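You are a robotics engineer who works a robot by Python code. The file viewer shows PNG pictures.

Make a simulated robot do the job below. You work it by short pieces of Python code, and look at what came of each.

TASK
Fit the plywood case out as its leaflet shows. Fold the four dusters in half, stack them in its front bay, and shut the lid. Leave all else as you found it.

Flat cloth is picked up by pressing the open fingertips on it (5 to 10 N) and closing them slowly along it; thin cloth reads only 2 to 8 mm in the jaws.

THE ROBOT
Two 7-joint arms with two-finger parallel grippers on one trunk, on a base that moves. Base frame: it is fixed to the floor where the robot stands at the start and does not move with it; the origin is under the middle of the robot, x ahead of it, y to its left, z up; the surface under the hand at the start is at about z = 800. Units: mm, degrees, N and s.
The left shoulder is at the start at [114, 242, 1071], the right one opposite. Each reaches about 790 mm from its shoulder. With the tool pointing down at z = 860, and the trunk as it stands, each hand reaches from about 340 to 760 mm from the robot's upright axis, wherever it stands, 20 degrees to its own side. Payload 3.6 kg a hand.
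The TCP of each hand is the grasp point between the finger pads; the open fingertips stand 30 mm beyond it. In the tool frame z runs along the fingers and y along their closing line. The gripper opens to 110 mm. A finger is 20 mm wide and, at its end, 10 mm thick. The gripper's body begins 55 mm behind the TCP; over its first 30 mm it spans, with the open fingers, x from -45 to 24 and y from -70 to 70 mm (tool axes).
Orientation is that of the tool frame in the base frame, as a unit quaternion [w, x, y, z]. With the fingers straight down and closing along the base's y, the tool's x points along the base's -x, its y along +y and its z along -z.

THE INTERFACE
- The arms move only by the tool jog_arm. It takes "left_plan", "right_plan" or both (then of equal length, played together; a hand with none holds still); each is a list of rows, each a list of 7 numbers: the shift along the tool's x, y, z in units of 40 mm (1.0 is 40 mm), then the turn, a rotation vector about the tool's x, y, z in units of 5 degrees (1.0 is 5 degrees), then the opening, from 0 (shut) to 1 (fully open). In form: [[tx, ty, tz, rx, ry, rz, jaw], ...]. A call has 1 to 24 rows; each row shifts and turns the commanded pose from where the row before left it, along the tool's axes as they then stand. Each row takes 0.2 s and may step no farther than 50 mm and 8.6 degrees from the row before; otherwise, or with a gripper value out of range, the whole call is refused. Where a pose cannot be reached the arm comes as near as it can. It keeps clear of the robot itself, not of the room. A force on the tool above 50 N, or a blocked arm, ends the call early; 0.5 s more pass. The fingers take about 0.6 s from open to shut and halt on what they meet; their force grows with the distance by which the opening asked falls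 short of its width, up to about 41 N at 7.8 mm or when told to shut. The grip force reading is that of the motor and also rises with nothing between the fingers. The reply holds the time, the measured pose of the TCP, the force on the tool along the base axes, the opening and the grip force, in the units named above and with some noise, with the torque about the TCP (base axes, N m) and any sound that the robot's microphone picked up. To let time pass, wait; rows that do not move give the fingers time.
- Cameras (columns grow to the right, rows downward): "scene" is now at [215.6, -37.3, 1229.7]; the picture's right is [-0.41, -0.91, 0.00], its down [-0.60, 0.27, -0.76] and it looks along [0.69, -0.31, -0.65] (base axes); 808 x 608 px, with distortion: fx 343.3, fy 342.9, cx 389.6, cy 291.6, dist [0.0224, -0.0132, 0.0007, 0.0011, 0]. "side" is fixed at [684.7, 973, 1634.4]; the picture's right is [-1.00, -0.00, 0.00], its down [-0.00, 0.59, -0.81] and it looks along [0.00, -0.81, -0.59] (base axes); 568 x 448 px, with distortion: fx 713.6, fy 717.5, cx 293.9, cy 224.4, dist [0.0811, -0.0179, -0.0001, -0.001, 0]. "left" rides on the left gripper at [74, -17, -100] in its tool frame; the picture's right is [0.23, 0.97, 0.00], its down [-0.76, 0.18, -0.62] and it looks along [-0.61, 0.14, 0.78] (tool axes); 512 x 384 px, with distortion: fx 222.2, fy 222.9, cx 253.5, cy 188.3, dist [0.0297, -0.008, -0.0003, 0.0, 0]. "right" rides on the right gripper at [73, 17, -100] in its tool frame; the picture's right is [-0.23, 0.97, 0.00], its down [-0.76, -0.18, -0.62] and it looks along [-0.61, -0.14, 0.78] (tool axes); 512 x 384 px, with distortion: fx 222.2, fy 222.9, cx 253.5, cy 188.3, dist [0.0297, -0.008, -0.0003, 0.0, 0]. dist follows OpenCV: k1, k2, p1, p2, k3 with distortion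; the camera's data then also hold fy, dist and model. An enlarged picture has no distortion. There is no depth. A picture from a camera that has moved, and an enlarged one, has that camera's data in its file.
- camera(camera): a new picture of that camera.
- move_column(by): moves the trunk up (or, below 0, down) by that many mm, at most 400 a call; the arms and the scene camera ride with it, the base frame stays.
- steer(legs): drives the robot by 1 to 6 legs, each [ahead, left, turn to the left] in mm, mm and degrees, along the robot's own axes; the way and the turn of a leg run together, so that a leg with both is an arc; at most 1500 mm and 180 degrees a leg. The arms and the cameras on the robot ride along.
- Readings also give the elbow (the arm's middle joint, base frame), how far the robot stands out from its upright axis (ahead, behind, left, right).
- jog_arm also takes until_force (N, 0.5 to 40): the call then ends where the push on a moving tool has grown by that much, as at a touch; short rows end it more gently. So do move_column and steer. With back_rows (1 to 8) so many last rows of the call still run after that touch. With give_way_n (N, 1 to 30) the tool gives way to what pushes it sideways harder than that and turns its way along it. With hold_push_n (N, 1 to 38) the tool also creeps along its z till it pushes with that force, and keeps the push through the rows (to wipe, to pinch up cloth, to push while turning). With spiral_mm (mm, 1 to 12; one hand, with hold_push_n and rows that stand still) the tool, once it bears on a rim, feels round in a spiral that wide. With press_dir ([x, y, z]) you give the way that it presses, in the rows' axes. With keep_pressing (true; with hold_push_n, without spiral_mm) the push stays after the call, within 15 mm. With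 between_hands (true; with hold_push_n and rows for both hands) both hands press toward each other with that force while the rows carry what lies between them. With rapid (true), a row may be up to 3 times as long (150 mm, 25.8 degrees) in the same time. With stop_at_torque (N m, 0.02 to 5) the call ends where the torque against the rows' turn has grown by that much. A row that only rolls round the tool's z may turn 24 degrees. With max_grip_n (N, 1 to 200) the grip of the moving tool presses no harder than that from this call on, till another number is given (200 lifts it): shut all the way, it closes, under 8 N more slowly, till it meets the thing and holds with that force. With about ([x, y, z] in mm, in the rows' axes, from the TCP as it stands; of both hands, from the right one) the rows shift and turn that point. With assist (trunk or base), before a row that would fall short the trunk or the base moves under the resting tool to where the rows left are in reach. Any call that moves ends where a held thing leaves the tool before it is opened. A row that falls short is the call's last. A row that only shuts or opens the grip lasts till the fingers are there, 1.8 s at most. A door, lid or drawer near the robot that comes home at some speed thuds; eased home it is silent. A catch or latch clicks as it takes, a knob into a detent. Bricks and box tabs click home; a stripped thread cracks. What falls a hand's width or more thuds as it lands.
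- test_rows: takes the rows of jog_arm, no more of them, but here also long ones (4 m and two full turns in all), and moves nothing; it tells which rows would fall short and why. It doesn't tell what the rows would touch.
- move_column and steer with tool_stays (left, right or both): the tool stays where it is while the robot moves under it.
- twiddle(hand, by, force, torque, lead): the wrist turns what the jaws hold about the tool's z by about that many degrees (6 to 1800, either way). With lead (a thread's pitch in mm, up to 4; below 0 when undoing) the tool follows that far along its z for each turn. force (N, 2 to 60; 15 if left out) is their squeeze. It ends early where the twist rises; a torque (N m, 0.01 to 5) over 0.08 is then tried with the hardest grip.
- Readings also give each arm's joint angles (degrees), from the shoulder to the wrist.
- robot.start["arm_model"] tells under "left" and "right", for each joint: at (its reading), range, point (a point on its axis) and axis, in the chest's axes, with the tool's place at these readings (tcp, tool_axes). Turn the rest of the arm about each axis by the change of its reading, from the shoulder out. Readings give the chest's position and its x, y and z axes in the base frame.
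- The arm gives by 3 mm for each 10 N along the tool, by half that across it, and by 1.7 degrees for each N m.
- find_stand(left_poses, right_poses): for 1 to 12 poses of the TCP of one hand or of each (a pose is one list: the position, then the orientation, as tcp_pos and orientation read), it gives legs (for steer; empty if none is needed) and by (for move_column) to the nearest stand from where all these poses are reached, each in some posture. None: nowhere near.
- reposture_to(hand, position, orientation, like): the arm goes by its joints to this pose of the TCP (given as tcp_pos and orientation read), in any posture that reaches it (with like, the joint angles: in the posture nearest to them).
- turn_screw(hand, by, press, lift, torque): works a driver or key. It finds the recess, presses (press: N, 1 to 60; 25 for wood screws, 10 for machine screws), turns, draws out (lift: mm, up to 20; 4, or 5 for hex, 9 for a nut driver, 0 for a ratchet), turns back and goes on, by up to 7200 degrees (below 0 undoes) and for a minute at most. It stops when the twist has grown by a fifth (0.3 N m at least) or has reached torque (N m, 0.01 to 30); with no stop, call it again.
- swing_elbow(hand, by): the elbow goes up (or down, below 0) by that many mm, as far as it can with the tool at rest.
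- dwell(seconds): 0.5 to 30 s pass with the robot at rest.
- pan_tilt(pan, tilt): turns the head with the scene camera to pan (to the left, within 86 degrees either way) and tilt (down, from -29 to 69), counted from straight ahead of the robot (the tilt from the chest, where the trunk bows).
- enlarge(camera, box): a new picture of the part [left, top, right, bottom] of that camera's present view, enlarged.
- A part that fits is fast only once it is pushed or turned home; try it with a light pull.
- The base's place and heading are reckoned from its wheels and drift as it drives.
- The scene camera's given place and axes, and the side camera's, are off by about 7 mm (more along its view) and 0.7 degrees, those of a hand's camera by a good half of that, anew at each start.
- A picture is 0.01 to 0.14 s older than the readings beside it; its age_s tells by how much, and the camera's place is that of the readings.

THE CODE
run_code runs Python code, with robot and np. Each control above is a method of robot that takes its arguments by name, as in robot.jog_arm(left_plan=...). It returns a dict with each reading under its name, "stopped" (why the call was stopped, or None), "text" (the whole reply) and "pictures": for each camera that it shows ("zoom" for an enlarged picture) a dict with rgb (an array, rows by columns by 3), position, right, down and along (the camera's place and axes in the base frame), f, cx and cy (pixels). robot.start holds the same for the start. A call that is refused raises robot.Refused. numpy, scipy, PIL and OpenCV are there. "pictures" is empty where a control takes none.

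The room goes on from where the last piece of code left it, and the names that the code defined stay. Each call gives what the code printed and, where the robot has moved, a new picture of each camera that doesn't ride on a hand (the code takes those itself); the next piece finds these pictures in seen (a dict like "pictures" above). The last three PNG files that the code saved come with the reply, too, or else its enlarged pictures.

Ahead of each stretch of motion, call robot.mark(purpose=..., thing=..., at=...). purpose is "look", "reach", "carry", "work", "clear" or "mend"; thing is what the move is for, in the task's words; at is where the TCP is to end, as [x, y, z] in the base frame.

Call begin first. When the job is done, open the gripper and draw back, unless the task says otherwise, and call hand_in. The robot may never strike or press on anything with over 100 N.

Request:
begin()

```text
The code runs in /workdir/runs/start0.
time_s: 0.0
left_tcp_pos: [344.6, 54.4, 1063.1]
left_orientation: [0.001, 0.002, 1.0, -0.003]
left_contact_force: [0.0, 0.0, 0.0]
left_moment: [0.0, 0.0, 0.0]
left_finger_gap: 110.0
left_grip_force: 0.1
left_joint angles: [148.5, 24.4, -94.7, 121.0, 160.9, -98.7, 122.1]
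left_elbow: [331.9, 343.9, 1272.1]
right_tcp_pos: [420.6, -388.5, 1017.7]
right_orientation: [0.003, 0.003, 1.0, 0.0]
right_contact_force: [0.0, 0.0, 0.0]
right_moment: [0.0, 0.0, 0.0]
right_finger_gap: 110.0
right_grip_force: 0.1
right_joint angles: [152.1, 77.9, -115.4, 116.8, 154.9, -130.7, 86.8]
right_elbow: [186.1, -541.0, 1129.0]
trunk travel left (down, up): [-190.0, 574.0]
robot x, y, heading: [0.0, -0.3, -0.2]
stands out: [470.0, 270.0, 400.0, 610.0]
chest position: [95.7, -0.2, 1076.4]
chest axes: [[0.9645, 0.0, -0.2641], [0.0, 1.0, 0.0002], [0.2641, -0.0002, 0.9645]]
head pan, tilt: [-24.2, 40.8]
at 0 s; pictures: scene, side
```

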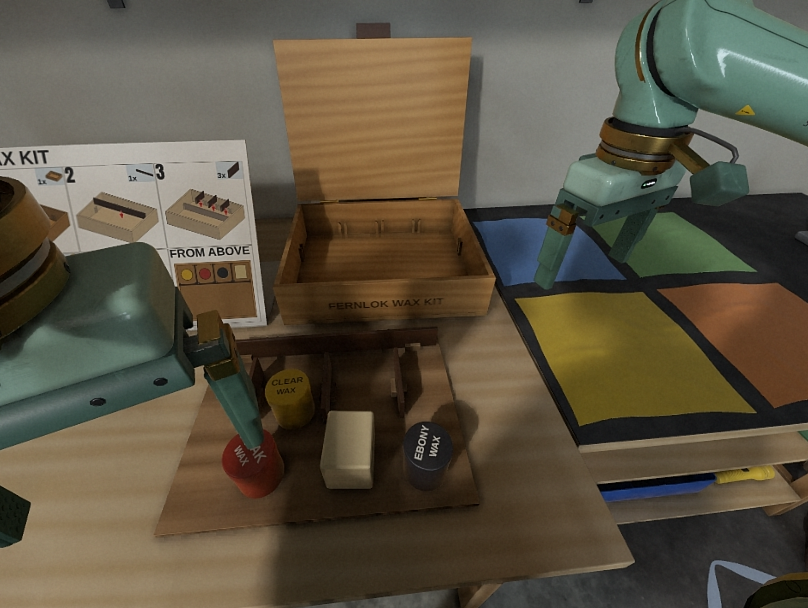

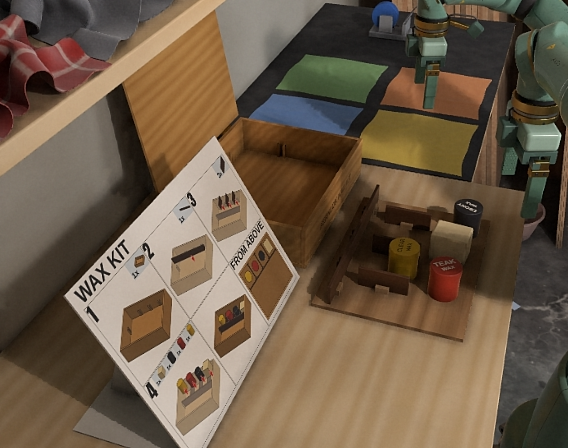

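```python
import numpy as np, cv2, json
from PIL import Image
print(robot.start.keys())
print(json.dumps(robot.start['arm_model'],default=str)[:3000])
def save(p,name):
    Image.fromarray(p['rgb']).save(name)
r=robot.enlarge(camera='side',box=[50,120,320,448]); print(r['text']); save(r['pictures']['zoom'],'a.png')
r=robot.enlarge(camera='scene',box=[0,130,280,340]); save(r['pictures']['zoom'],'b.png')
r=robot.enlarge(camera='side',box=[290,160,510,350]); save(r['pictures']['zoom'],'c.png')
print({k:(v if k!='rgb' else v.shape) for k,v in r['pictures']['zoom'].items()})
```

```text
dict_keys(['stopped', 'text', 'time_s', 'left_tcp_pos', 'left_orientation', 'left_contact_force', 'left_moment', 'left_finger_gap', 'left_grip_force', 'left_joint angles', 'left_elbow', 'right_tcp_pos', 'right_orientation', 'right_contact_force', 'right_moment', 'right_finger_gap', 'right_grip_force', 'right_joint angles', 'right_elbow', 'trunk travel left (down, up)', 'robot x, y, heading', 'stands out', 'chest position', 'chest axes', 'head pan, tilt', 'pictures', 'arm_model'])
{"left": {"at": [148.47, 24.44, -94.74, 120.99, 160.89, -98.71, 122.06], "range": [[-66.0, 170.0], [-23.0, 147.0], [-147.0, 147.0], [2.0, 144.0], [-164.0, 164.0], [-164.0, 164.0], [-172.0, 172.0]], "point": [[19.3, 173.8, 0.1], [19.4, 241.9, 0.1], [63.9, 280.6, 72.8], [176.1, 344.5, 251.3], [192.3, 249.9, 262.9], [192.3, 55.9, 236.4], [207.0, 55.5, 183.4]], "axis": [[0.0, -1.0, 0.0001], [-0.8527, 0.0001, 0.5225], [-0.4757, -0.4138, -0.7762], [0.8319, 0.0751, -0.5498], [-0.0001, 0.9908, 0.1352], [-0.838, 0.466, 0.2839], [-0.2669, 0.0064, 0.9637]], "slides": [false, false, false, false, false, false, false], "tcp": [243.0, 54.7, 53.3], "tool_axes": [[-0.9637, 0.0043, -0.2669], [0.0058, 1.0, -0.005], [0.2669, -0.0064, -0.9637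]]}, "right": {"at": [152.07, 77.85, -115.35, 116.8, 154.89, -130.7, 86.75], "range": [[-66.0, 170.0], [-23.0, 147.0], [-147.0, 147.0], [2.0, 144.0], [-164.0, 164.0], [-164.0, 164.0], [-172.0, 172.0]], "point": [[19.3, -173.5, 0.2], [19.3, -241.5, 0.2], [28.5, -333.0, 17.6], [73.1, -541.0, 75.2], [147.1, -507.7, 127.7], [276.9, -388.1, 212.7], [291.8, -388.1, 159.7]], "axis": [[0.0, -1.0, 0.0001], [0.8838, -0.0001, -0.4679], [0.0984, -0.9776, 0.1861], [-0.6028, 0.0902, 0.7928], [0.6624, 0.6106, 0.4341], [0.9674, -0.0545, -0.2473], [0.271, -0.0006, -0.9626]], "slides": [false, false, false, false, false, false, false], "tcp": [328.4, -388.2, 29.8], "tool_axes": [[-0.9626, 0.0059, -0.271], [0.0059, 1.0, 0.001], [0.271, -0.0006, -0.9626]]}}
1.38 times; it has an f, cx and cy of its own
{'position': array([ 684.7,  973. , 1634.4]), 'right': array([-1.    , -0.0013,  0.    ]), 'down': array([-8.000e-04,  5.873e-01, -8.094e-01]), 'along': array([ 0.0011, -0.8094, -0.5873]), 'f': 1690.5, 'cx': 34.2, 'cy': 151.5, 'age_s': 0.045, 'rgb': (447, 568, 3)}
at 0 s; pictures: a.png, b.png, c.png
```

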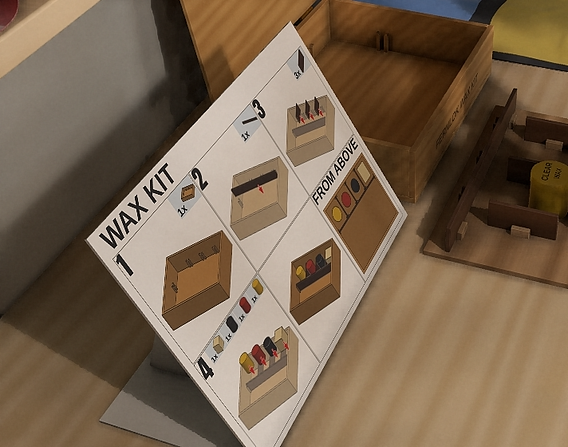

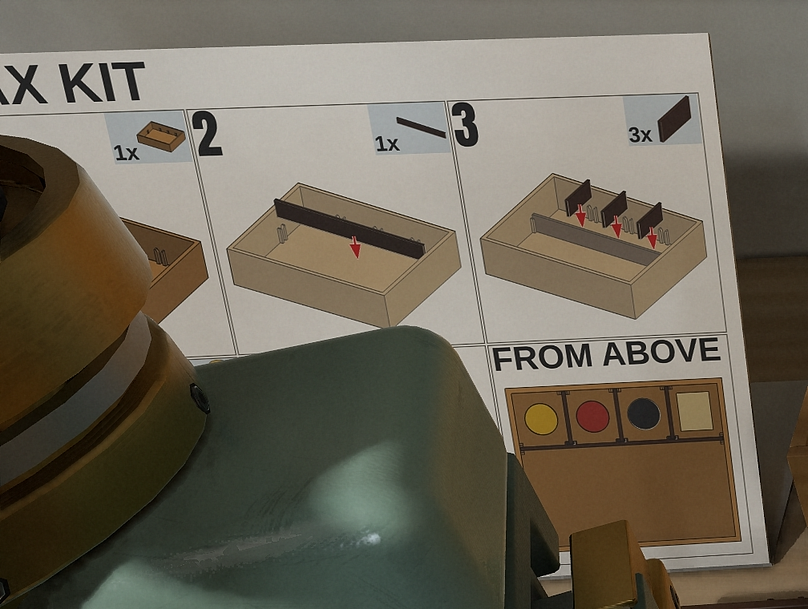

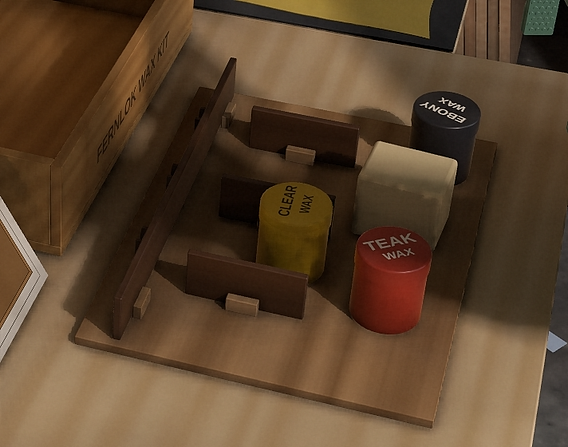

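```python
r=robot.enlarge(camera='scene',box=[160,235,270,325]); save(r['pictures']['zoom'],'a.png')
r=robot.enlarge(camera='scene',box=[260,170,510,340]); save(r['pictures']['zoom'],'b.png'); Zcase=r['pictures']['zoom']
r=robot.enlarge(camera='scene',box=[210,310,490,520]); save(r['pictures']['zoom'],'c.png'); Zparts=r['pictures']['zoom']
```

```text
at 0 s; pictures: a.png, b.png, c.png
```

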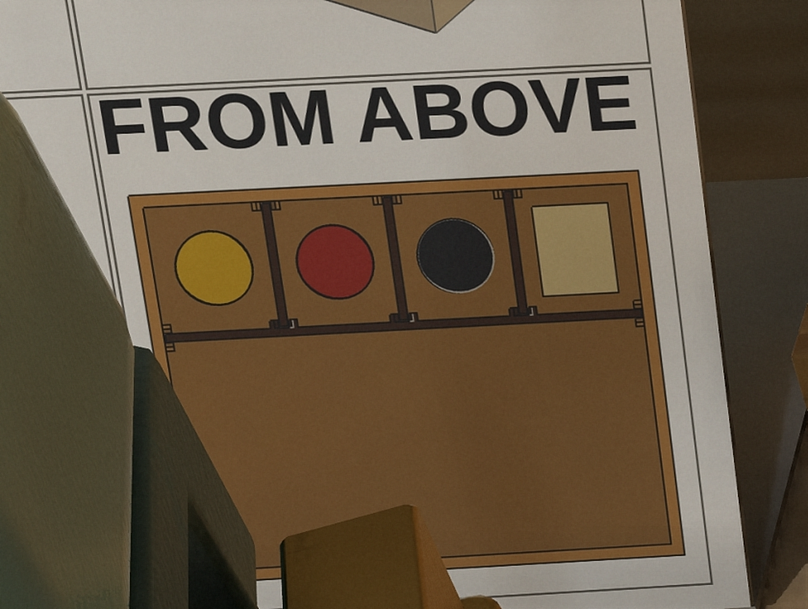

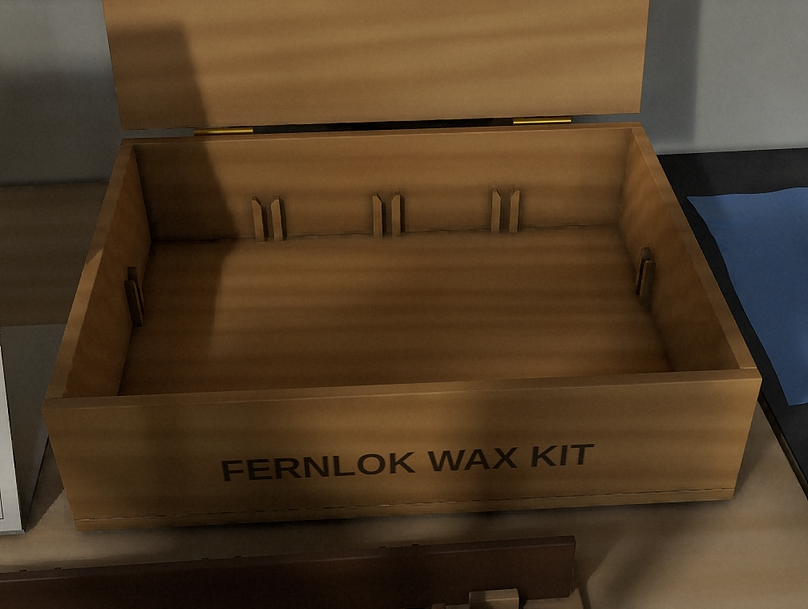

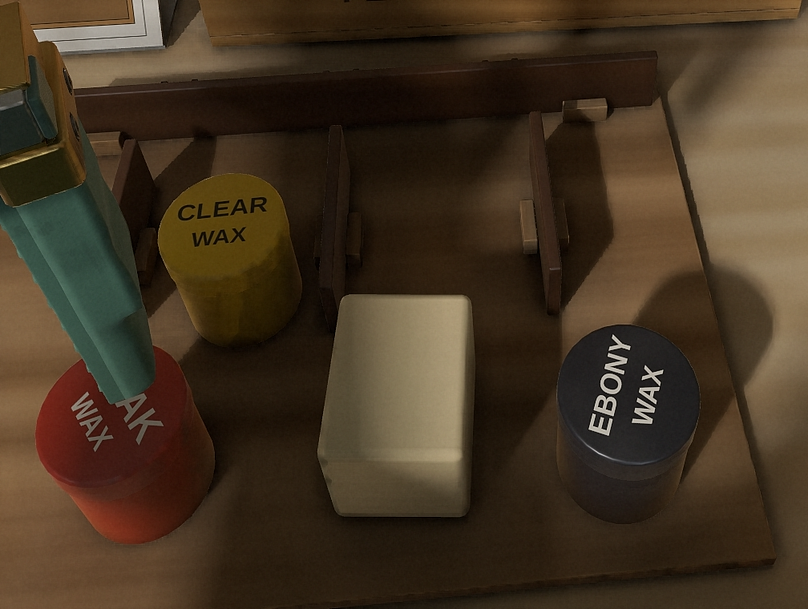

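```python
r=robot.enlarge(camera='side',box=[140,270,270,448]); save(r['pictures']['zoom'],'a.png')
L0=robot.camera(camera='left')['pictures']['left']; save(L0,'b.png')
R0=robot.camera(camera='right')['pictures']['right']; save(R0,'c.png')
print({k:(v if k!='rgb' else v.shape) for k,v in L0.items()})
S0=robot.start['pictures']['scene']; D0=robot.start['pictures']['side']
print({k:(v if k!='rgb' else v.shape) for k,v in S0.items()})
```

```text
{'position': array([ 269.4,   37.3, 1163.3]), 'right': array([-0.222 ,  0.975 , -0.0057]), 'down': array([0.7609, 0.1769, 0.6243]), 'along': array([ 0.6097,  0.1342, -0.7812]), 'f': 222.2, 'cx': 253.5, 'cy': 188.3, 'fy': 222.9, 'dist': array([ 0.0297, -0.008 , -0.0003,  0.    ,  0.    ]), 'model': 'radial', 'age_s': 0.033, 'rgb': (384, 512, 3)}
{'position': array([ 215.6,  -37.3, 1229.7]), 'right': array([-4.095e-01, -9.123e-01,  1.000e-04]), 'down': array([-0.5963,  0.2676, -0.7568]), 'along': array([ 0.6905, -0.31  , -0.6536]), 'f': 343.3, 'cx': 389.6, 'cy': 291.6, 'fy': 342.9, 'dist': array([ 0.0224, -0.0132,  0.0007,  0.0011,  0.    ]), 'model': 'radial', 'age_s': 0.048, 'rgb': (608, 808, 3)}
at 0 s; pictures: a.png, b.png, c.png
```

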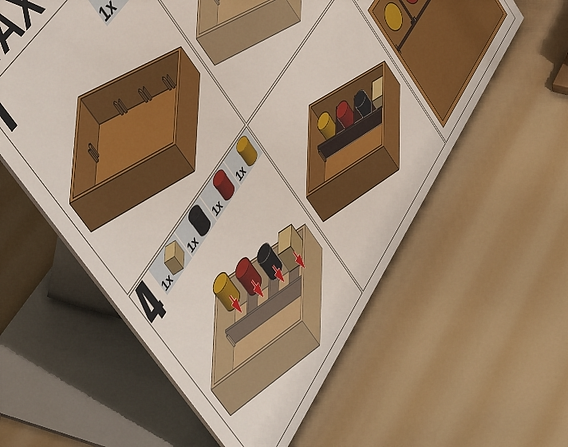

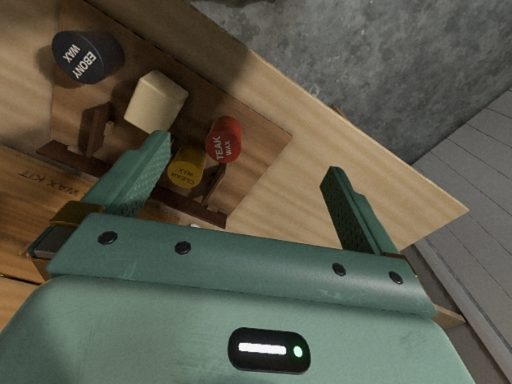

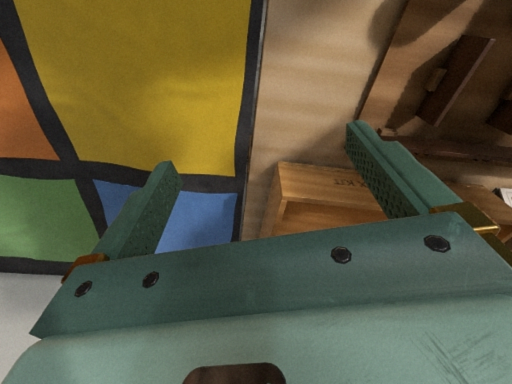

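```python
from scipy.spatial.transform import Rotation as Rot
from scipy.optimize import least_squares
def ray(p,u,v):
    fx=p['f']; fy=p.get('fy',fx)
    if 'dist' in p and p['dist'] is not None:
        K=np.array([[fx,0,p['cx']],[0,fy,p['cy']],[0,0,1.]])
        x,y=cv2.undistortPoints(np.array([[[u,v]]],float),K,np.array(p['dist'],float))[0,0]
    else:
        x=(u-p['cx'])/fx; y=(v-p['cy'])/fy
    d=np.array(p['along'])+x*np.array(p['right'])+y*np.array(p['down'])
    return np.array(p['position'],float), d/np.linalg.norm(d)
def hit(p,u,v,z):
    o,d=ray(p,u,v); return o+d*(z-o[2])/d[2]
def proj(p,X):
    X=np.atleast_2d(np.array(X,float))-p['position']
    c=np.stack([X@p['right'],X@p['down'],X@p['along']],1)
    x=c[:,0]/c[:,2]; y=c[:,1]/c[:,2]
    if 'dist' in p and p['dist'] is not None:
        k1,k2,p1,p2,k3=p['dist']; r2=x*x+y*y; k=1+k1*r2+k2*r2*r2+k3*r2**3
        x,y=x*k+2*p1*x*y+p2*(r2+2*x*x), y*k+p1*(r2+2*y*y)+2*p2*x*y
    return np.stack([x*p['f']+p['cx'],y*p.get('fy',p['f'])+p['cy']],1)
def tri(*obs):
    A=np.zeros((3,3));b=np.zeros(3);rs=[]
    for p,u,v in obs:
        o,d=ray(p,u,v); M=np.eye(3)-np.outer(d,d); A+=M;b+=M@o; rs.append((o,M))
    X=np.linalg.solve(A,b)
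    return X.round(1),[round(float(np.linalg.norm(M@(X-o))),1) for o,M in rs]
def zoom(cam,box,name=None):
    p=robot.enlarge(camera=cam,box=box)['pictures']['zoom']
    if name: save(p,name)
    return p
np.set_printoptions(suppress=True,precision=1)
Dcase=zoom('side',[200,100,380,280],'a.png')
Dparts=zoom('side',[290,160,510,350])
Ddust=zoom('side',[230,30,520,200],'b.png')
Sdust=zoom('scene',[450,180,808,460],'c.png')
```

```text
at 0 s; pictures: a.png, b.png, c.png
```

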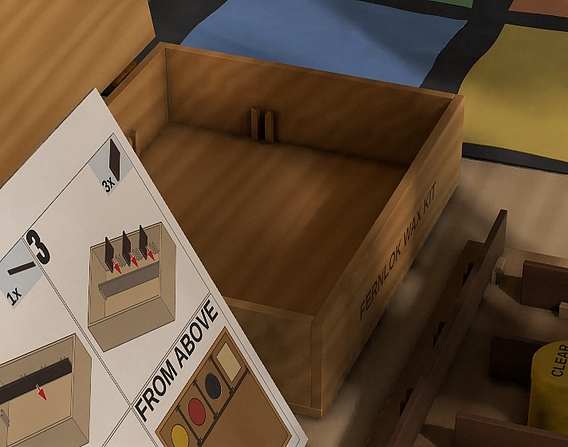

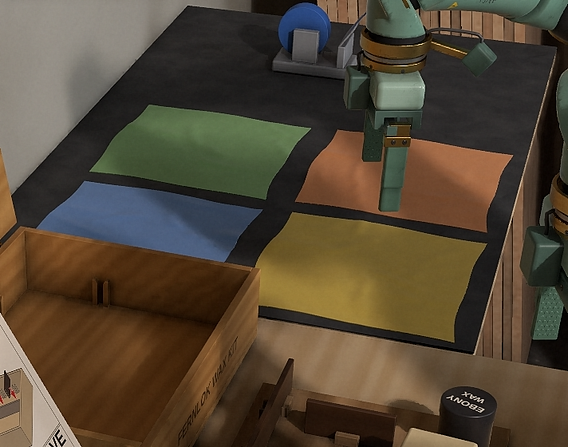

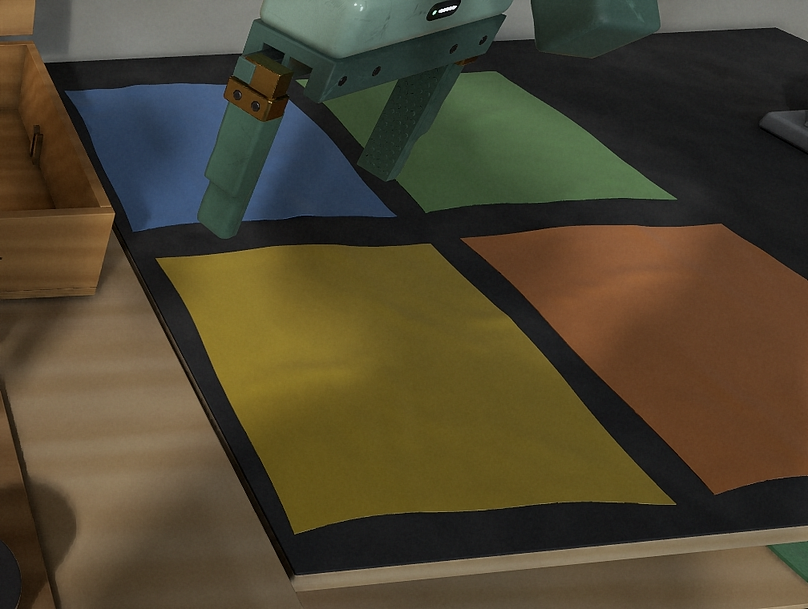

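```python
print('case FR top',tri((Zcase,761,376),(Dcase,464,96)))
print('case FL top',tri((Zcase,44,402),(Dcase,323,319)))
print('case RR top',tri((Zcase,643,125),(Dcase,160,42)))
print('case FL bot',tri((Zcase,77,530),(Dcase,322,417)))
print('right rib top',tri((Zcase,648,252),(Dcase,262,110)))
print('rail R top',tri((Zparts,657,52),(Dparts,233,58)))
print('div3 rear top',tri((Zparts,535,112),(Dparts,252,107)))
print('div3 front top',tri((Zparts,553,268),(Dparts,358,127)))
print('ebony top',tri((Zparts,629,393),(Dparts,446,109)))
print('clear top',tri((Zparts,224,225),(Dparts,296,203)))
print('teak top',tri((Zparts,107,415),(Dparts,393,250)))
print('board FR',tri((Zparts,775,560),(Dparts,497,142)))
print('yellow near-left',tri((Sdust,295,533),(Ddust,454,341)))
print('yellow near-right',tri((Sdust,676,504),(Ddust,487,243)))
print('yellow far-right',tri((Sdust,431,243),(Ddust,294,212)))
print('orange far-left',tri((Sdust,461,238),(Ddust,295,202)))
print('orange near-left',tri((Sdust,715,494),(Ddust,487,232)))
print('orange far-right',tri((Sdust,722,224),(Ddust,337,130)))
print('green near-right',tri((Sdust,677,199),(Ddust,311,127)))
print('green near-left',tri((Sdust,427,212),(Ddust,266,199)))
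print('green far-right',tri((Sdust,497,71),(Ddust,149,105)))
print('blue near-right',tri((Sdust,397,216),(Ddust,263,209)))
```

```text
case FR top (array([ 541.1, -369.1,  885.9]), [0.7, 0.7])
case FL top (array([665. , -41.6, 888.3]), [0.7, 0.7])
case RR top (array([ 807.3, -472.9,  882.4]), [0.2, 0.2])
case FL bot (array([664.9, -39.8, 800.5]), [0.6, 0.6])
right rib top (array([ 715.3, -422.6,  843. ]), [1.8, 1.8])
rail R top (array([ 515.6, -252.3,  845.5]), [0.6, 0.6])
div3 rear top (array([ 506.4, -177.2,  844.9]), [0.4, 0.4])
div3 front top (array([ 423.7, -147.4,  846. ]), [0.3, 0.3])
ebony top (array([ 355.4, -145.2,  865.1]), [0.4, 0.4])
clear top (array([490.6, -23.3, 863.7]), [0.7, 0.7])
teak top (array([427.5,  32.1, 863.8]), [1.0, 1.0])
board FR (array([ 297.9, -181.3,  807.3]), [0.3, 0.3])
yellow near-left (array([ 321.5, -356.3,  801.8]), [0.7, 0.7])
yellow near-right (array([ 238.1, -584.7,  803.1]), [1.5, 1.5])
yellow far-right (array([ 469.7, -670.6,  803.1]), [2.3, 2.3])
orange far-left (array([ 464.9, -704.3,  800.7]), [2.4, 2.4])
orange near-left (array([ 232. , -614.4,  803.1]), [1.8, 1.8])
orange far-right (array([ 381.8, -934.2,  801.4]), [2.8, 2.8])
green near-right (array([ 419.2, -936.7,  803.8]), [1.8, 1.8])
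green near-left (array([ 502.5, -710.4,  801.4]), [1.9, 1.9])
green far-right (array([  652.4, -1027.2,   801.3]), [3.5, 3.5])
blue near-right (array([ 508.9, -678.7,  802.6]), [1.7, 1.7])
at 0 s; pictures: none, as the robot has not moved
```

```python
TH=np.radians(-20.9)
A=np.array([np.cos(TH),np.sin(TH),0]); Lf=np.array([-np.sin(TH),np.cos(TH),0]); Z=np.array([0,0,1.])
RW=np.stack([A,Lf,Z],1)
def W(X): return (np.array(X,float)@RW)
def B(w): return RW@np.array(w,float)
def hw(p,u,v,z): return W(hit(p,u,v,z)).round(1)
print('table corner',hw(S0,633,565,800),'edge',hw(S0,200,603,800), hw(S0,400,585,800))
print('bench front',hw(S0,579,446,800),hw(S0,800,425,800))
print('mat far',hw(Sdust,50,63,802),hw(Sdust,777,28,802))
for n,uv in dict(FL=(44,402),FR=(761,376),RR=(643,125),RL=(121,140),FLi=(63,398),FRi=(743,369),RRi=(633,127),RLi=(134,145)).items(): print(n,hw(Zcase,*uv,886))
print('floor RL',hw(Zcase,151,241,809),'RR',hw(Zcase,619,224,809))
print('lid top R',tri((S0,471,38),(D0,214,10)))
for n,uv in dict(b_nl=(133,231),b_fl=(65,91),b_nr=(397,216),y_fl=(156,258)).items(): print(n,hw(Sdust,*uv,802))
def toolR(yaw=0,pitch=0,roll=0):
    # in table frame: yaw about z (deg); pitch>0 leans the fingers forward (+a); roll>0 leans the fingers to the left
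    R0=np.diag([-1.,1,-1])
    return RW@Rot.from_euler('y',-pitch,degrees=True).as_matrix()@Rot.from_euler('x',roll,degrees=True).as_matrix()@Rot.from_euler('z',yaw,degrees=True).as_matrix()@R0
def quat(R):
    q=Rot.from_matrix(R).as_quat(); return [float(q[3]),float(q[0]),float(q[1]),float(q[2])]
def Rq(q): return Rot.from_quat([q[1],q[2],q[3],q[0]]).as_matrix()
def pose(w,*a,**k): return [float(x) for x in B(w)]+quat(toolR(*a,**k))
print(toolR(0,20)[:,2]@RW, toolR(0,0,20)[:,2]@RW)
r=robot.find_stand(right_poses=[pose([868,-60,860]),pose([868,20,860]),pose([490,15,860])]); print(r['text'])
r=robot.find_stand(left_poses=[pose([868,150,860]),pose([868,20,860]),pose([390,180,860])]); print(r['text'])
r=robot.find_stand(left_poses=[pose([868,150,860],0,20),pose([868,20,860],0,20),pose([390,180,860],0,20)]); print(r['text'])
```

```text
table corner [ 284.1 -203.   800. ] edge [279.1 215.3 800. ] [281.7  28.5 800. ]
bench front [ 402.8 -205.9  800. ] [ 413.  -509.6  800. ]
mat far [1031.3 -205.8  802. ] [ 1073.3 -1178.2   802. ]
FL [637.9 199.4 886. ]
FR [ 638.1 -152.3  886. ]
RR [ 915.1 -151.6  886. ]
RL [913.  202.1 886. ]
FLi [640.5 190.8 886. ]
FRi [ 644.1 -144.9  886. ]
RRi [ 912.5 -144.1  886. ]
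RLi [905.2 192.5 886. ]
floor RL [910.4 193.9 809. ] RR [ 914.6 -144.   809. ]
lid top R (array([ 844.7, -466.3, 1149.4]), [22.5, 22.5])
b_nl [ 713.3 -208.4  802. ]
b_fl [ 963.2 -207.7  802. ]
b_nr [ 720.6 -455.4  802. ]
y_fl [ 676.8 -216.9  802. ]
[ 0.3 -0.  -0.9] [ 0.   0.3 -0.9]
legs: [[75.0, -75.0, 0.0], [0.0, 0.0, 30.0]]
by: 100.0
legs: [[75.0, -75.0, 0.0], [0.0, 0.0, -90.0]]
by: 0.0
legs: [[75.0, -75.0, 0.0], [0.0, 0.0, -90.0]]
by: 0.0
at 0 s; pictures: scene, side
```

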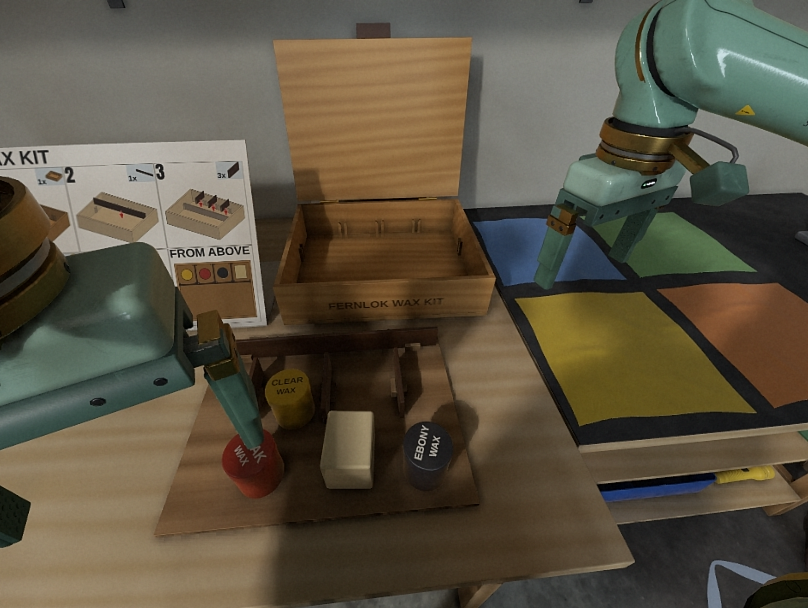

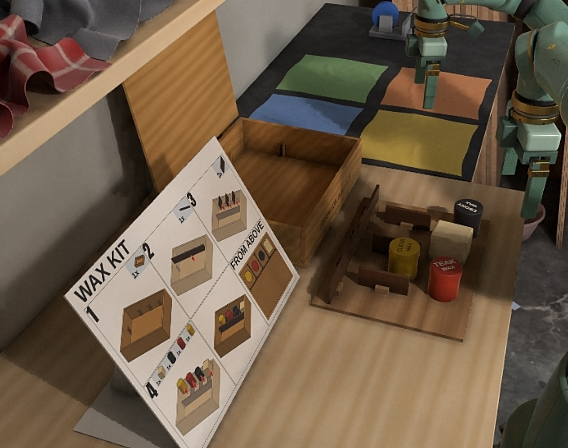

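```python
robot.mark(purpose='look',thing='floor in front of the table and the bench',at=[420.6,-388.5,1017.7])
r=robot.pan_tilt(pan=-55,tilt=62); print(r['text'])
SF=r['pictures'].get('scene')
```

```text
time_s: 1.4
left_tcp_pos: [344.4, 54.6, 1062.7]
left_orientation: [0.001, 0.002, 1.0, -0.003]
left_contact_force: [-0.1, -0.1, 0.0]
left_moment: [0.01, -0.01, 0.0]
left_finger_gap: 110.0
left_grip_force: 0.1
left_joint angles: [148.4, 24.5, -94.8, 121.1, 160.9, -98.7, 122.1]
left_elbow: [331.9, 343.9, 1272.1]
right_tcp_pos: [420.7, -388.4, 1018.0]
right_orientation: [0.003, 0.003, 1.0, 0.0]
right_contact_force: [-0.2, 0.2, -0.1]
right_moment: [-0.02, -0.02, 0.0]
right_finger_gap: 110.0
right_grip_force: 0.2
right_joint angles: [152.1, 77.8, -115.3, 116.8, 155.0, -130.7, 86.8]
right_elbow: [186.1, -541.2, 1130.0]
trunk travel left (down, up): [-190.0, 574.0]
robot x, y, heading: [0.0, -0.3, -0.2]
stands out: [470.0, 270.0, 400.0, 610.0]
chest position: [95.7, -0.2, 1076.4]
chest axes: [[0.9645, 0.0, -0.2641], [0.0, 1.0, 0.0002], [0.2641, -0.0002, 0.9645]]
head pan, tilt: [-54.9, 62.0]
at 1 s; pictures: scene, side
```

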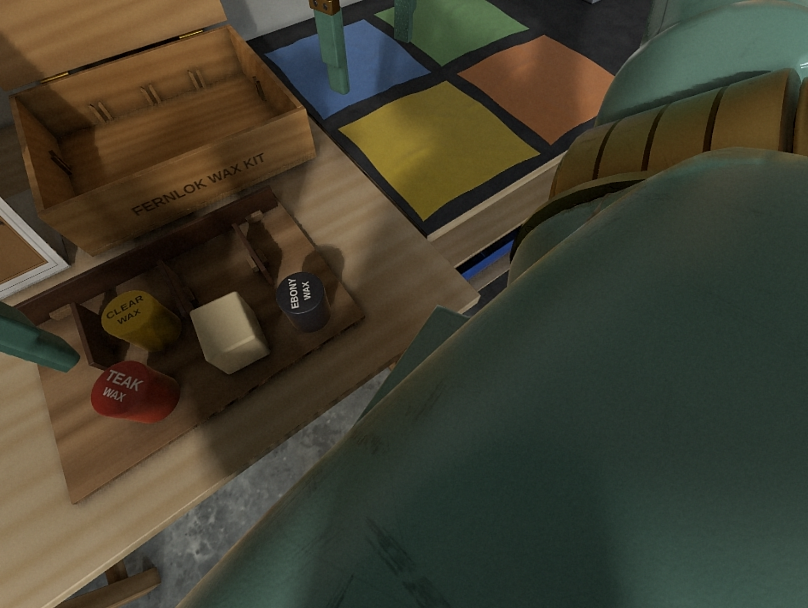

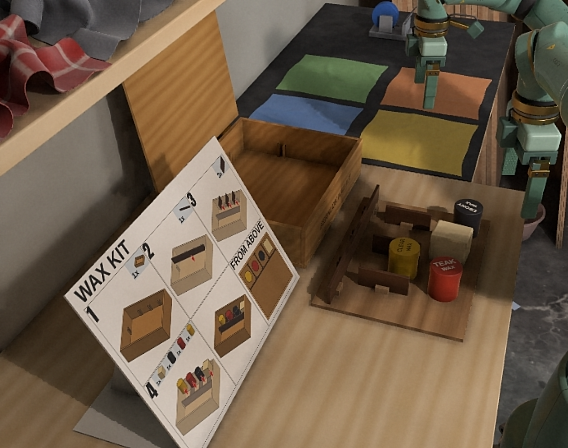

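```python
Df=zoom('side',[440,150,568,448],'a.png')
Image.fromarray(S0['rgb'][440:608,580:808]).resize((912,672),Image.LANCZOS).save('b.png')
print(hw(S0,712,565,0),hw(S0,770,585,0), hw(D0,530,235,100),hw(D0,518,305,0))
```

```text
[ 398.1 -884.3    0. ] [  340.3 -1014.8     0. ] [  241.5 -1062.6   100. ] [ 233.  -791.6    0. ]
at 1 s; pictures: a.png, b.png
```

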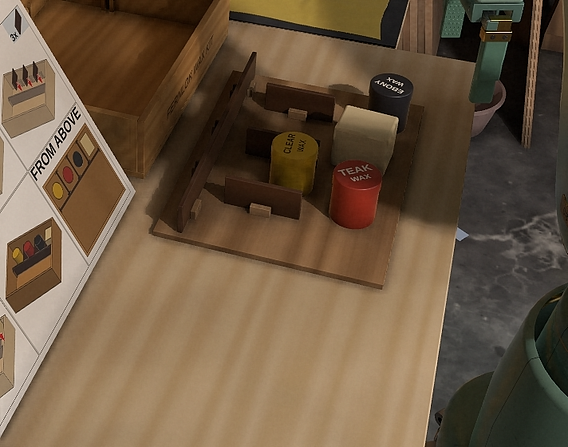

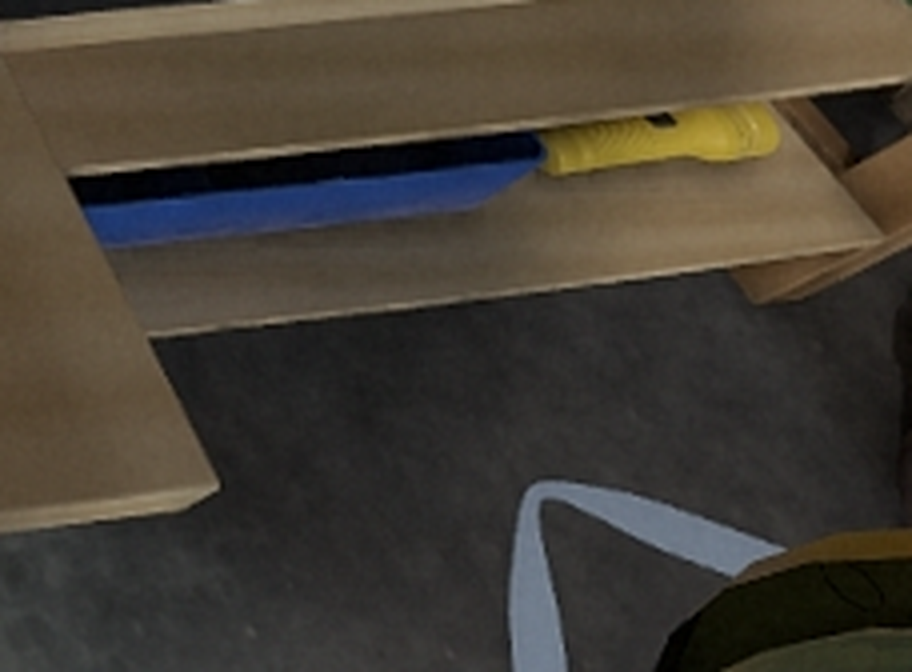

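```python
def hit_l(p,u,v,l):
    o,d=ray(p,u,v); o=W(o); d=W(d); return (o+d*(l-o[1])/d[1]).round(0)
def hit_a(p,u,v,a):
    o,d=ray(p,u,v); o=W(o); d=W(d); return (o+d*(a-o[0])/d[0]).round(1)
for uv in [(568,283),(530,310),(510,345),(495,385),(485,447),(495,372),(460,390),(438,440),(560,200),(558,100),(565,30)]:
    print(uv,hit_l(Df,*uv,0),hit_l(Df,*uv,-40))
print('lid top corners')
for a in [917,930,950,970,990]: print(a,hit_a(S0,471,38,a),hit_a(S0,274,40,a))
print('lid from side', hit_l(D0,214,10,-152),hit_l(D0,240,117,-152), hit_l(D0,123,85,200),hit_l(D0,157,195,200))
Image.fromarray(S0['rgb'][0:120,240:520]).resize((1120,480),Image.LANCZOS).save('b.png')
Dl=zoom('side',[100,0,300,200],'a.png')
```

```text
(568, 283) [118.   0. 623.] [112. -40. 587.]
(530, 310) [153.   0. 560.] [148. -40. 522.]
(510, 345) [164.   0. 486.] [159. -40. 446.]
(495, 385) [168.   0. 400.] [163. -40. 358.]
(485, 447) [156.   0. 264.] [151. -40. 217.]
(495, 372) [173.   0. 426.] [168. -40. 384.]
(460, 390) [212.   0. 371.] [209. -40. 327.]
(438, 440) [223.   0. 249.] [221. -40. 201.]
(560, 200) [157.   0. 753.] [153. -40. 722.]
(558, 100) [192.   0. 897.] [188. -40. 871.]
(565, 30) [205.   0. 990.] [202. -40. 968.]
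lid top corners
917 [ 917.  -133.2 1173.3] [ 917.   190.4 1172.4]
930 [ 930.  -136.5 1172.3] [ 930.   193.1 1171.4]
950 [ 950.  -141.4 1170.7] [ 950.   197.3 1169.7]
970 [ 970.  -146.4 1169. ] [ 970.   201.5 1168.1]
990 [ 990.  -151.4 1167.4] [ 990.   205.8 1166.5]
lid from side [ 970. -152. 1118.] [ 923. -152.  883.] [ 970.  200. 1105.] [933. 200. 890.]
at 1 s; pictures: b.png, a.png
```

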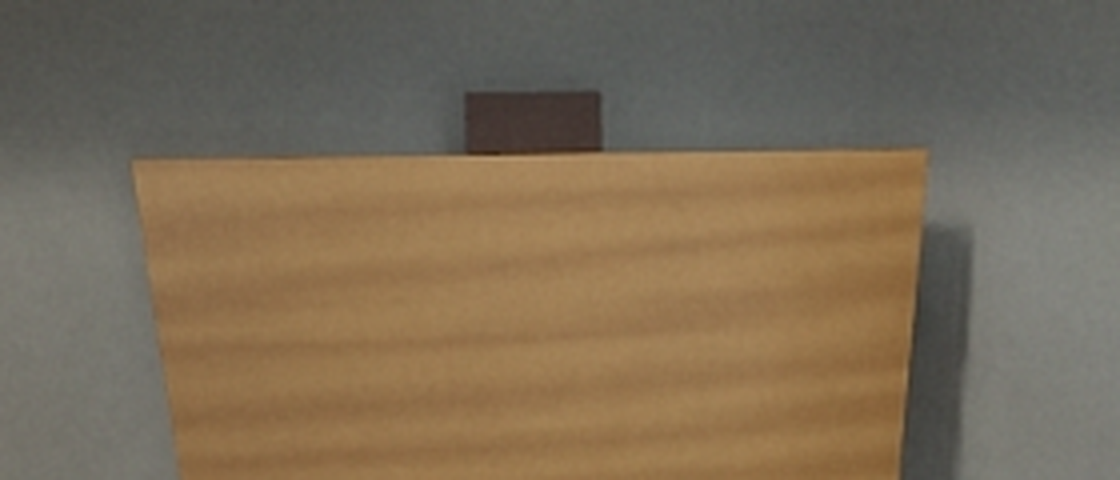

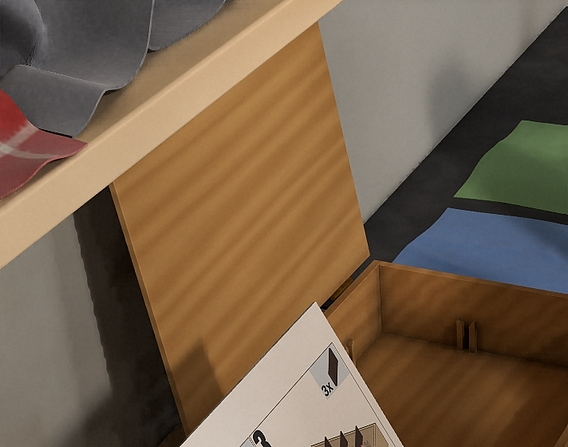

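```python
ST=r  # last reading
def cur(h,st=None):
    st=st or ST
    return np.array(st[h+'_tcp_pos'],float), Rq(st[h+'_orientation'])
def onerow(p0,R0,p1,R1,j):
    t=R0.T@(p1-p0)/40; rv=Rot.from_matrix(R0.T@R1).as_rotvec(degrees=True)/5
    return [*map(float,t),*map(float,rv),float(j)]
p0,R0_=cur('right')
def Rbase(yaw=0,pitch=0):
    return Rot.from_euler('y',-pitch,degrees=True).as_matrix()@Rot.from_euler('z',yaw,degrees=True).as_matrix()@np.diag([-1.,1,-1])
for yaw in (90,-90):
  for x in [600,660,700,740,780,820]:
    t=robot.test_rows(right_plan=[onerow(p0,R0_,np.array([x,-100,830.]),Rbase(yaw),1)])
    print(yaw,x,t['text'].replace('\n',' | '))
```

```text
90 600 every row is in reach
90 660 every row is in reach
90 700 every row is in reach
90 740 right hand would fall short: row 1 (row 1: the arm is stretched; short by 49.0 mm and 9.0 degrees; the last pose is in reach with the trunk moved by -100.0 mm; with assist the robot looks for a place from which the rows are in reach)
90 780 right hand would fall short: row 1 (row 1: the arm is stretched; short by 95.0 mm and 17.0 degrees; no clear posture reaches the last pose from here; it does with the base 100.0 mm ahead and 0.0 to the left and the trunk moved by -150.0; with assist the robot looks for a place from which the rows are in reach)
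90 820 right hand would fall short: row 1 (row 1: the arm is stretched; short by 140.0 mm and 23.0 degrees; no clear posture reaches the last pose from here; it does with the base 200.0 mm ahead and 0.0 to the left; with assist the robot looks for a place from which the rows are in reach)
-90 600 every row is in reach
-90 660 every row is in reach
-90 700 every row is in reach
-90 740 right hand would fall short: row 1 (row 1: the arm is stretched; short by 48.0 mm and 9.0 degrees; the last pose is in reach with the trunk moved by -100.0 mm; with assist the robot looks for a place from which the rows are in reach)
-90 780 right hand would fall short: row 1 (row 1: the arm is stretched; short by 95.0 mm and 17.0 degrees; no clear posture reaches the last pose from here; it does with the base 100.0 mm ahead and 0.0 to the left and the trunk moved by -150.0; with assist the robot looks for a place from which the rows are in reach)
-90 820 right hand would fall short: row 1 (row 1: the arm is stretched; short by 139.0 mm and 23.0 degrees; no clear posture reaches the last pose from here; it does with the base 200.0 mm ahead and 0.0 to the left; with assist the robot looks for a place from which the rows are in reach)
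at 1 s; pictures: scene, side
```

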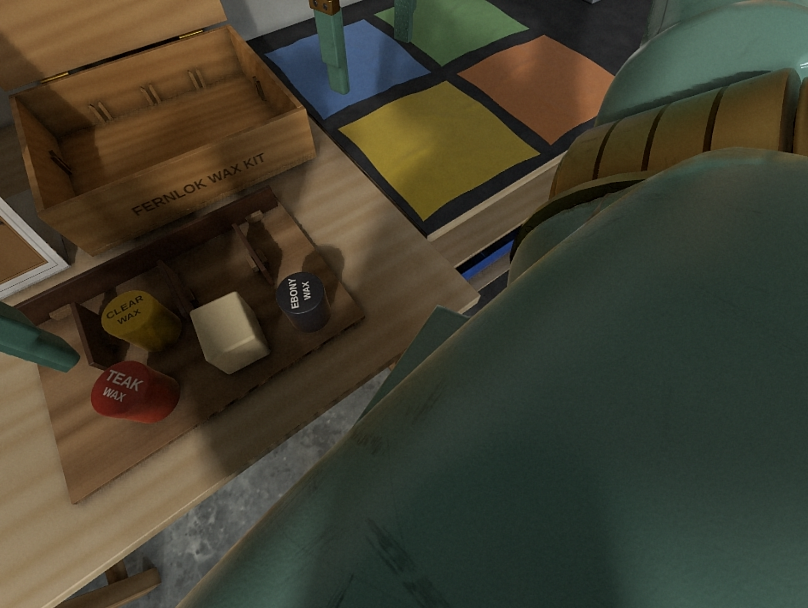

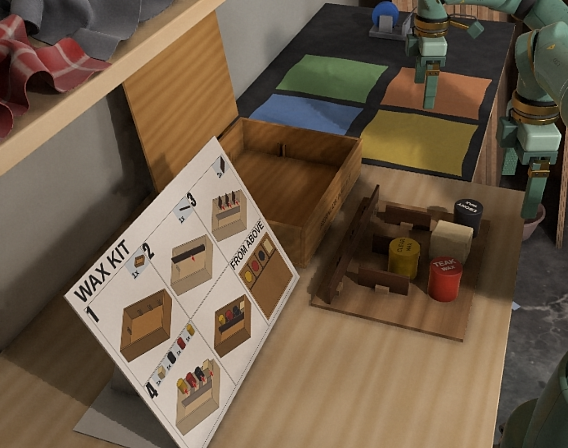

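```python
def tips(h,st=None,ext=30):
    st=st or ST
    p,R=cur(h,st); g=st[h+'_finger_gap']/2
    out=[]
    for s in (1,-1):
        out.append([p+R@np.array([x,s*y,ext]) for x,y in [(10,g),(10,g+10),(-10,g+10),(-10,g)]])
    return out
def overlay(p,polys,name,scale=1,pts=None,gain=1.0,closed=True):
    im=np.clip(p['rgb'].astype(float)*gain,0,255).astype(np.uint8)
    if scale!=1: im=cv2.resize(im,None,fx=scale,fy=scale,interpolation=cv2.INTER_CUBIC)
    im=np.ascontiguousarray(im)
    for q in polys:
        uv=(proj(p,q)+0.5)*scale-0.5
        cv2.polylines(im,[np.round(uv*16).astype(np.int32)],closed,(255,0,255),1,cv2.LINE_AA,4)
    if pts is not None:
        for uv in (proj(p,pts)+0.5)*scale-0.5:
            cv2.circle(im,(int(round(uv[0]*16)),int(round(uv[1]*16))),40,(0,255,255),1,cv2.LINE_AA,4)
    Image.fromarray(im).save(name)
ST=robot.start
overlay(Sdust,tips('right'),'a.png')
p=zoom('side',[395,30,490,125]); overlay(p,tips('right'),'b.png',1.5)
overlay(R0,tips('right'),'c.png',2)
```

```text
at 1 s; pictures: a.png, b.png, c.png
```

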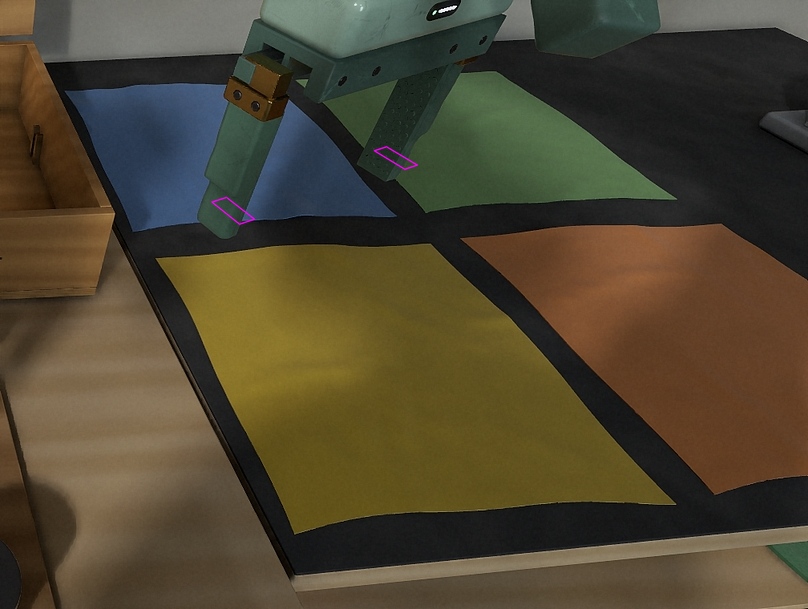

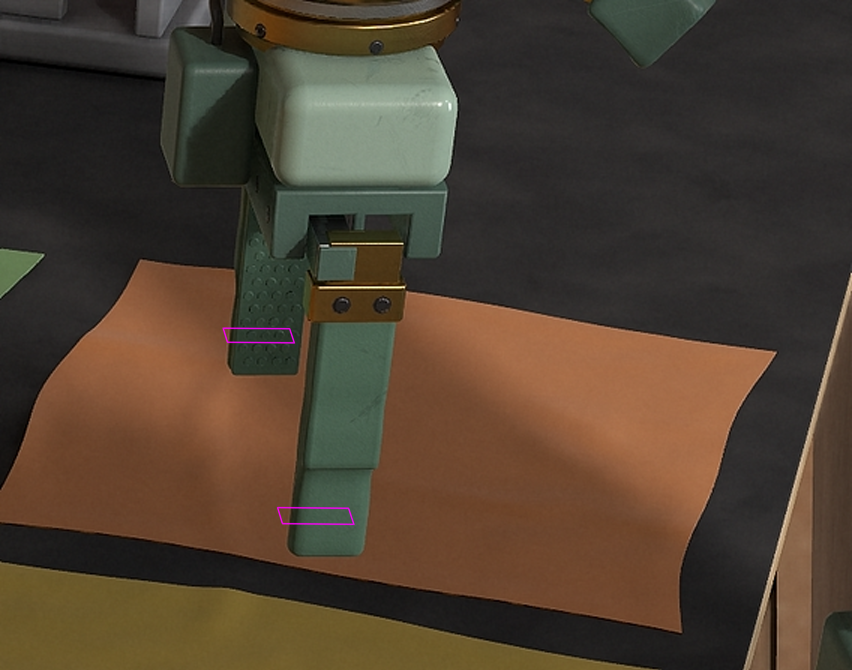

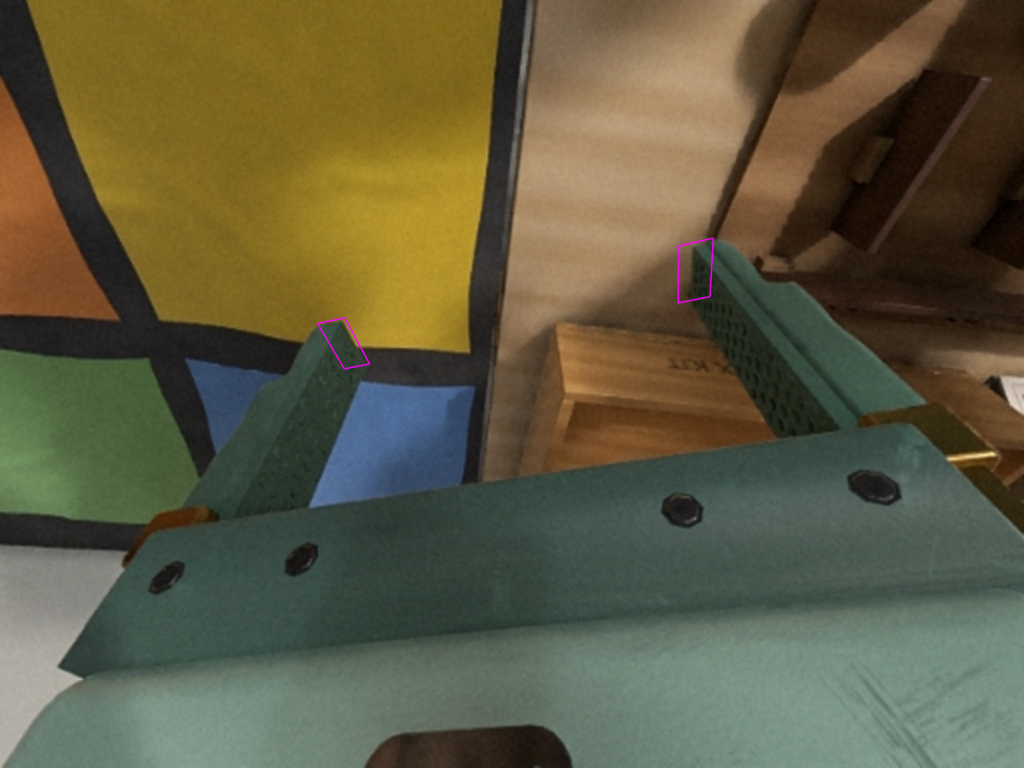

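```python
def tw(*obs):
    X,e=tri(*obs); return W(X).round(1),e
print('leaflet TR',tw((S0,245,140),(D0,217,137)),'BR',tw((S0,267,325),(D0,301,278)))
print('leaflet TL',hw(D0,65,294,1030))
AM=robot.start['arm_model']
def fk(h,q,full=False):
    m=AM[h]; R=np.eye(3); t=np.zeros(3); pts=[]
    for i in range(7):
        p=np.array(m['point'][i]); ax=np.array(m['axis'][i]); ax=ax/np.linalg.norm(ax)
        pts.append(R@p+t)
        Ri=Rot.from_rotvec(ax*np.radians(q[i]-m['at'][i])).as_matrix()
        t=t+R@(p-Ri@p); R=R@Ri
    P=R@np.array(m['tcp'])+t; T=R@np.array(m['tool_axes']).T
    return (P,T,np.array(pts)) if full else (P,T)
def chest(st=None):
    st=st or ST
    return np.array(st['chest position']),np.array(st['chest axes']).T
def chest_at(a0,l0,hd):
    Rz=Rot.from_euler('z',hd+np.degrees(TH),degrees=True).as_matrix()
    c,C=chest(robot.start)
    return B([a0,l0,0])+Rz@c, Rz@C
def ik(h,P,T,q0,ch,wq=0.02):
    c,C=ch; Pl=C.T@(np.array(P)-c); Tl=C.T@T
    rg=np.array(AM[h]['range']); q0=np.clip(q0,rg[:,0]+1.1,rg[:,1]-1.1)
    def f(q):
        p,t=fk(h,q); return np.r_[p-Pl,3*Rot.from_matrix(t@Tl.T).as_rotvec(degrees=True),wq*(q-q0)]
    s=least_squares(f,q0,bounds=(rg[:,0]+1,rg[:,1]-1))
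    pts=fk(h,s.x,True)[2]@C.T+c
    return s.x,np.linalg.norm(s.fun[:6]),W(pts[3])
for h in ('left','right'):
    c,C=chest(robot.start); p,t=fk(h,robot.start[h+'_joint angles']); print(c+C@p)
ch=chest_at(68,-140,50); q=np.array(robot.start['right_joint angles'])
for n,w,ang in [('railpick',[571,113,850],(90,)),('railplace',[819,23,860],(90,)),('d1pick',[492,200,850],(0,20)),('d1place',[866,107,855],(0,20)),('d3pick',[492,15,850],(0,20)),('d3place',[866,-60,855],(0,20)),('clear',[466,153,870],(0,22)),('bay1',[866,150,875],(0,22)),('teak',[388,182,870],(0,22)),('ebony',[384,-9,870],(0,22)),('block',[385,85,870],(0,20)),('bay4',[866,-102,875],(0,20))]:
    q,e,el=ik('right',B(w),toolR(*ang),q,ch); print(n,q,round(e,1),el)
q=np.array(robot.start['right_joint angles'])
for n,w,ang in [('railpick',[571,113,850],(-90,)),('railplace',[819,23,860],(-90,)),('d1pick',[492,200,850],(0,20))]:
    q,e,el=ik('right',B(w),toolR(*ang),q,ch); print(n,q,round(e,1),el)
```

```text
leaflet TR (array([ 780.7,  232.5, 1059.9]), [0.2, 0.2]) BR (array([633.8, 228.4, 801.1]), [0.7, 0.7])
leaflet TL [ 807.1  617.7 1030. ]
[ 343.9   54.3 1063.8]
[ 420.2 -388.6 1018.2]
railpick [ 111.9   47.1 -104.4  107.   120.4  -95.4   47.9] 0.0 [ 636.4 -164.4 1091.2]
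railplace [ 106.9   54.5  -97.5   62.2  125.7 -102.5   -0.6] 0.0 [ 640.  -203.4 1073.4]
d1pick [ 125.7   15.  -122.8  102.3  114.9  -87.5  159.5] 0.0 [ 559.3  -19.1 1163.9]
d1place [ 111.9   37.9 -116.4   48.9  113.2  -79.3   85.8] 0.0 [ 626.1 -117.  1089. ]
d3pick [ 147.1   28.2 -146.   142.    98.2  -69.6  171. ] 4.4 [ 574.4 -119.7 1242. ]
d3place [ 136.5   63.1 -144.1   79.7  108.4  -68.3   84. ] 0.0 [ 627.8 -269.9 1132.2]
clear [ 144.9    5.6 -138.   116.   118.5  -66.5  160.1] 0.0 [ 498.7  -19.8 1253.9]
bay1 [ 114.2   26.1 -129.3   35.4  126.5  -76.5   80.4] 0.1 [ 602.5  -61.3 1098.2]
teak [ 148.2  -10.1 -134.7  110.4  129.7  -62.6  161.3] 0.0 [ 421.    21.4 1263.3]
ebony [ 165.   -13.2 -137.8  143.   124.2  -42.5  171. ] 30.8 [ 366.7  -20.  1319.1]
block [ 161.9  -11.  -139.1  133.   121.7  -42.5  166.1] 0.0 [ 385.5  -15.7 1312. ]
bay4 [ 144.7   70.9 -146.    83.7  107.   -74.3   82.2] 0.0 [ 616.7 -312.7 1127.3]
railpick [ 136.3   35.4 -146.    96.3  151.5  -59.7  171. ] 63.7 [ 608.3 -132.9 1186.7]
railplace [ 129.8   45.2 -146.    62.2  148.   -79.6  163.7] 0.0 [ 629.3 -173.8 1145.4]
d1pick [ 130.9   11.3 -129.5  102.3  116.8  -78.9  156.1] 0.0 [ 541.6  -12.1 1188.8]
at 1 s; pictures: none, as the robot has not moved
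```

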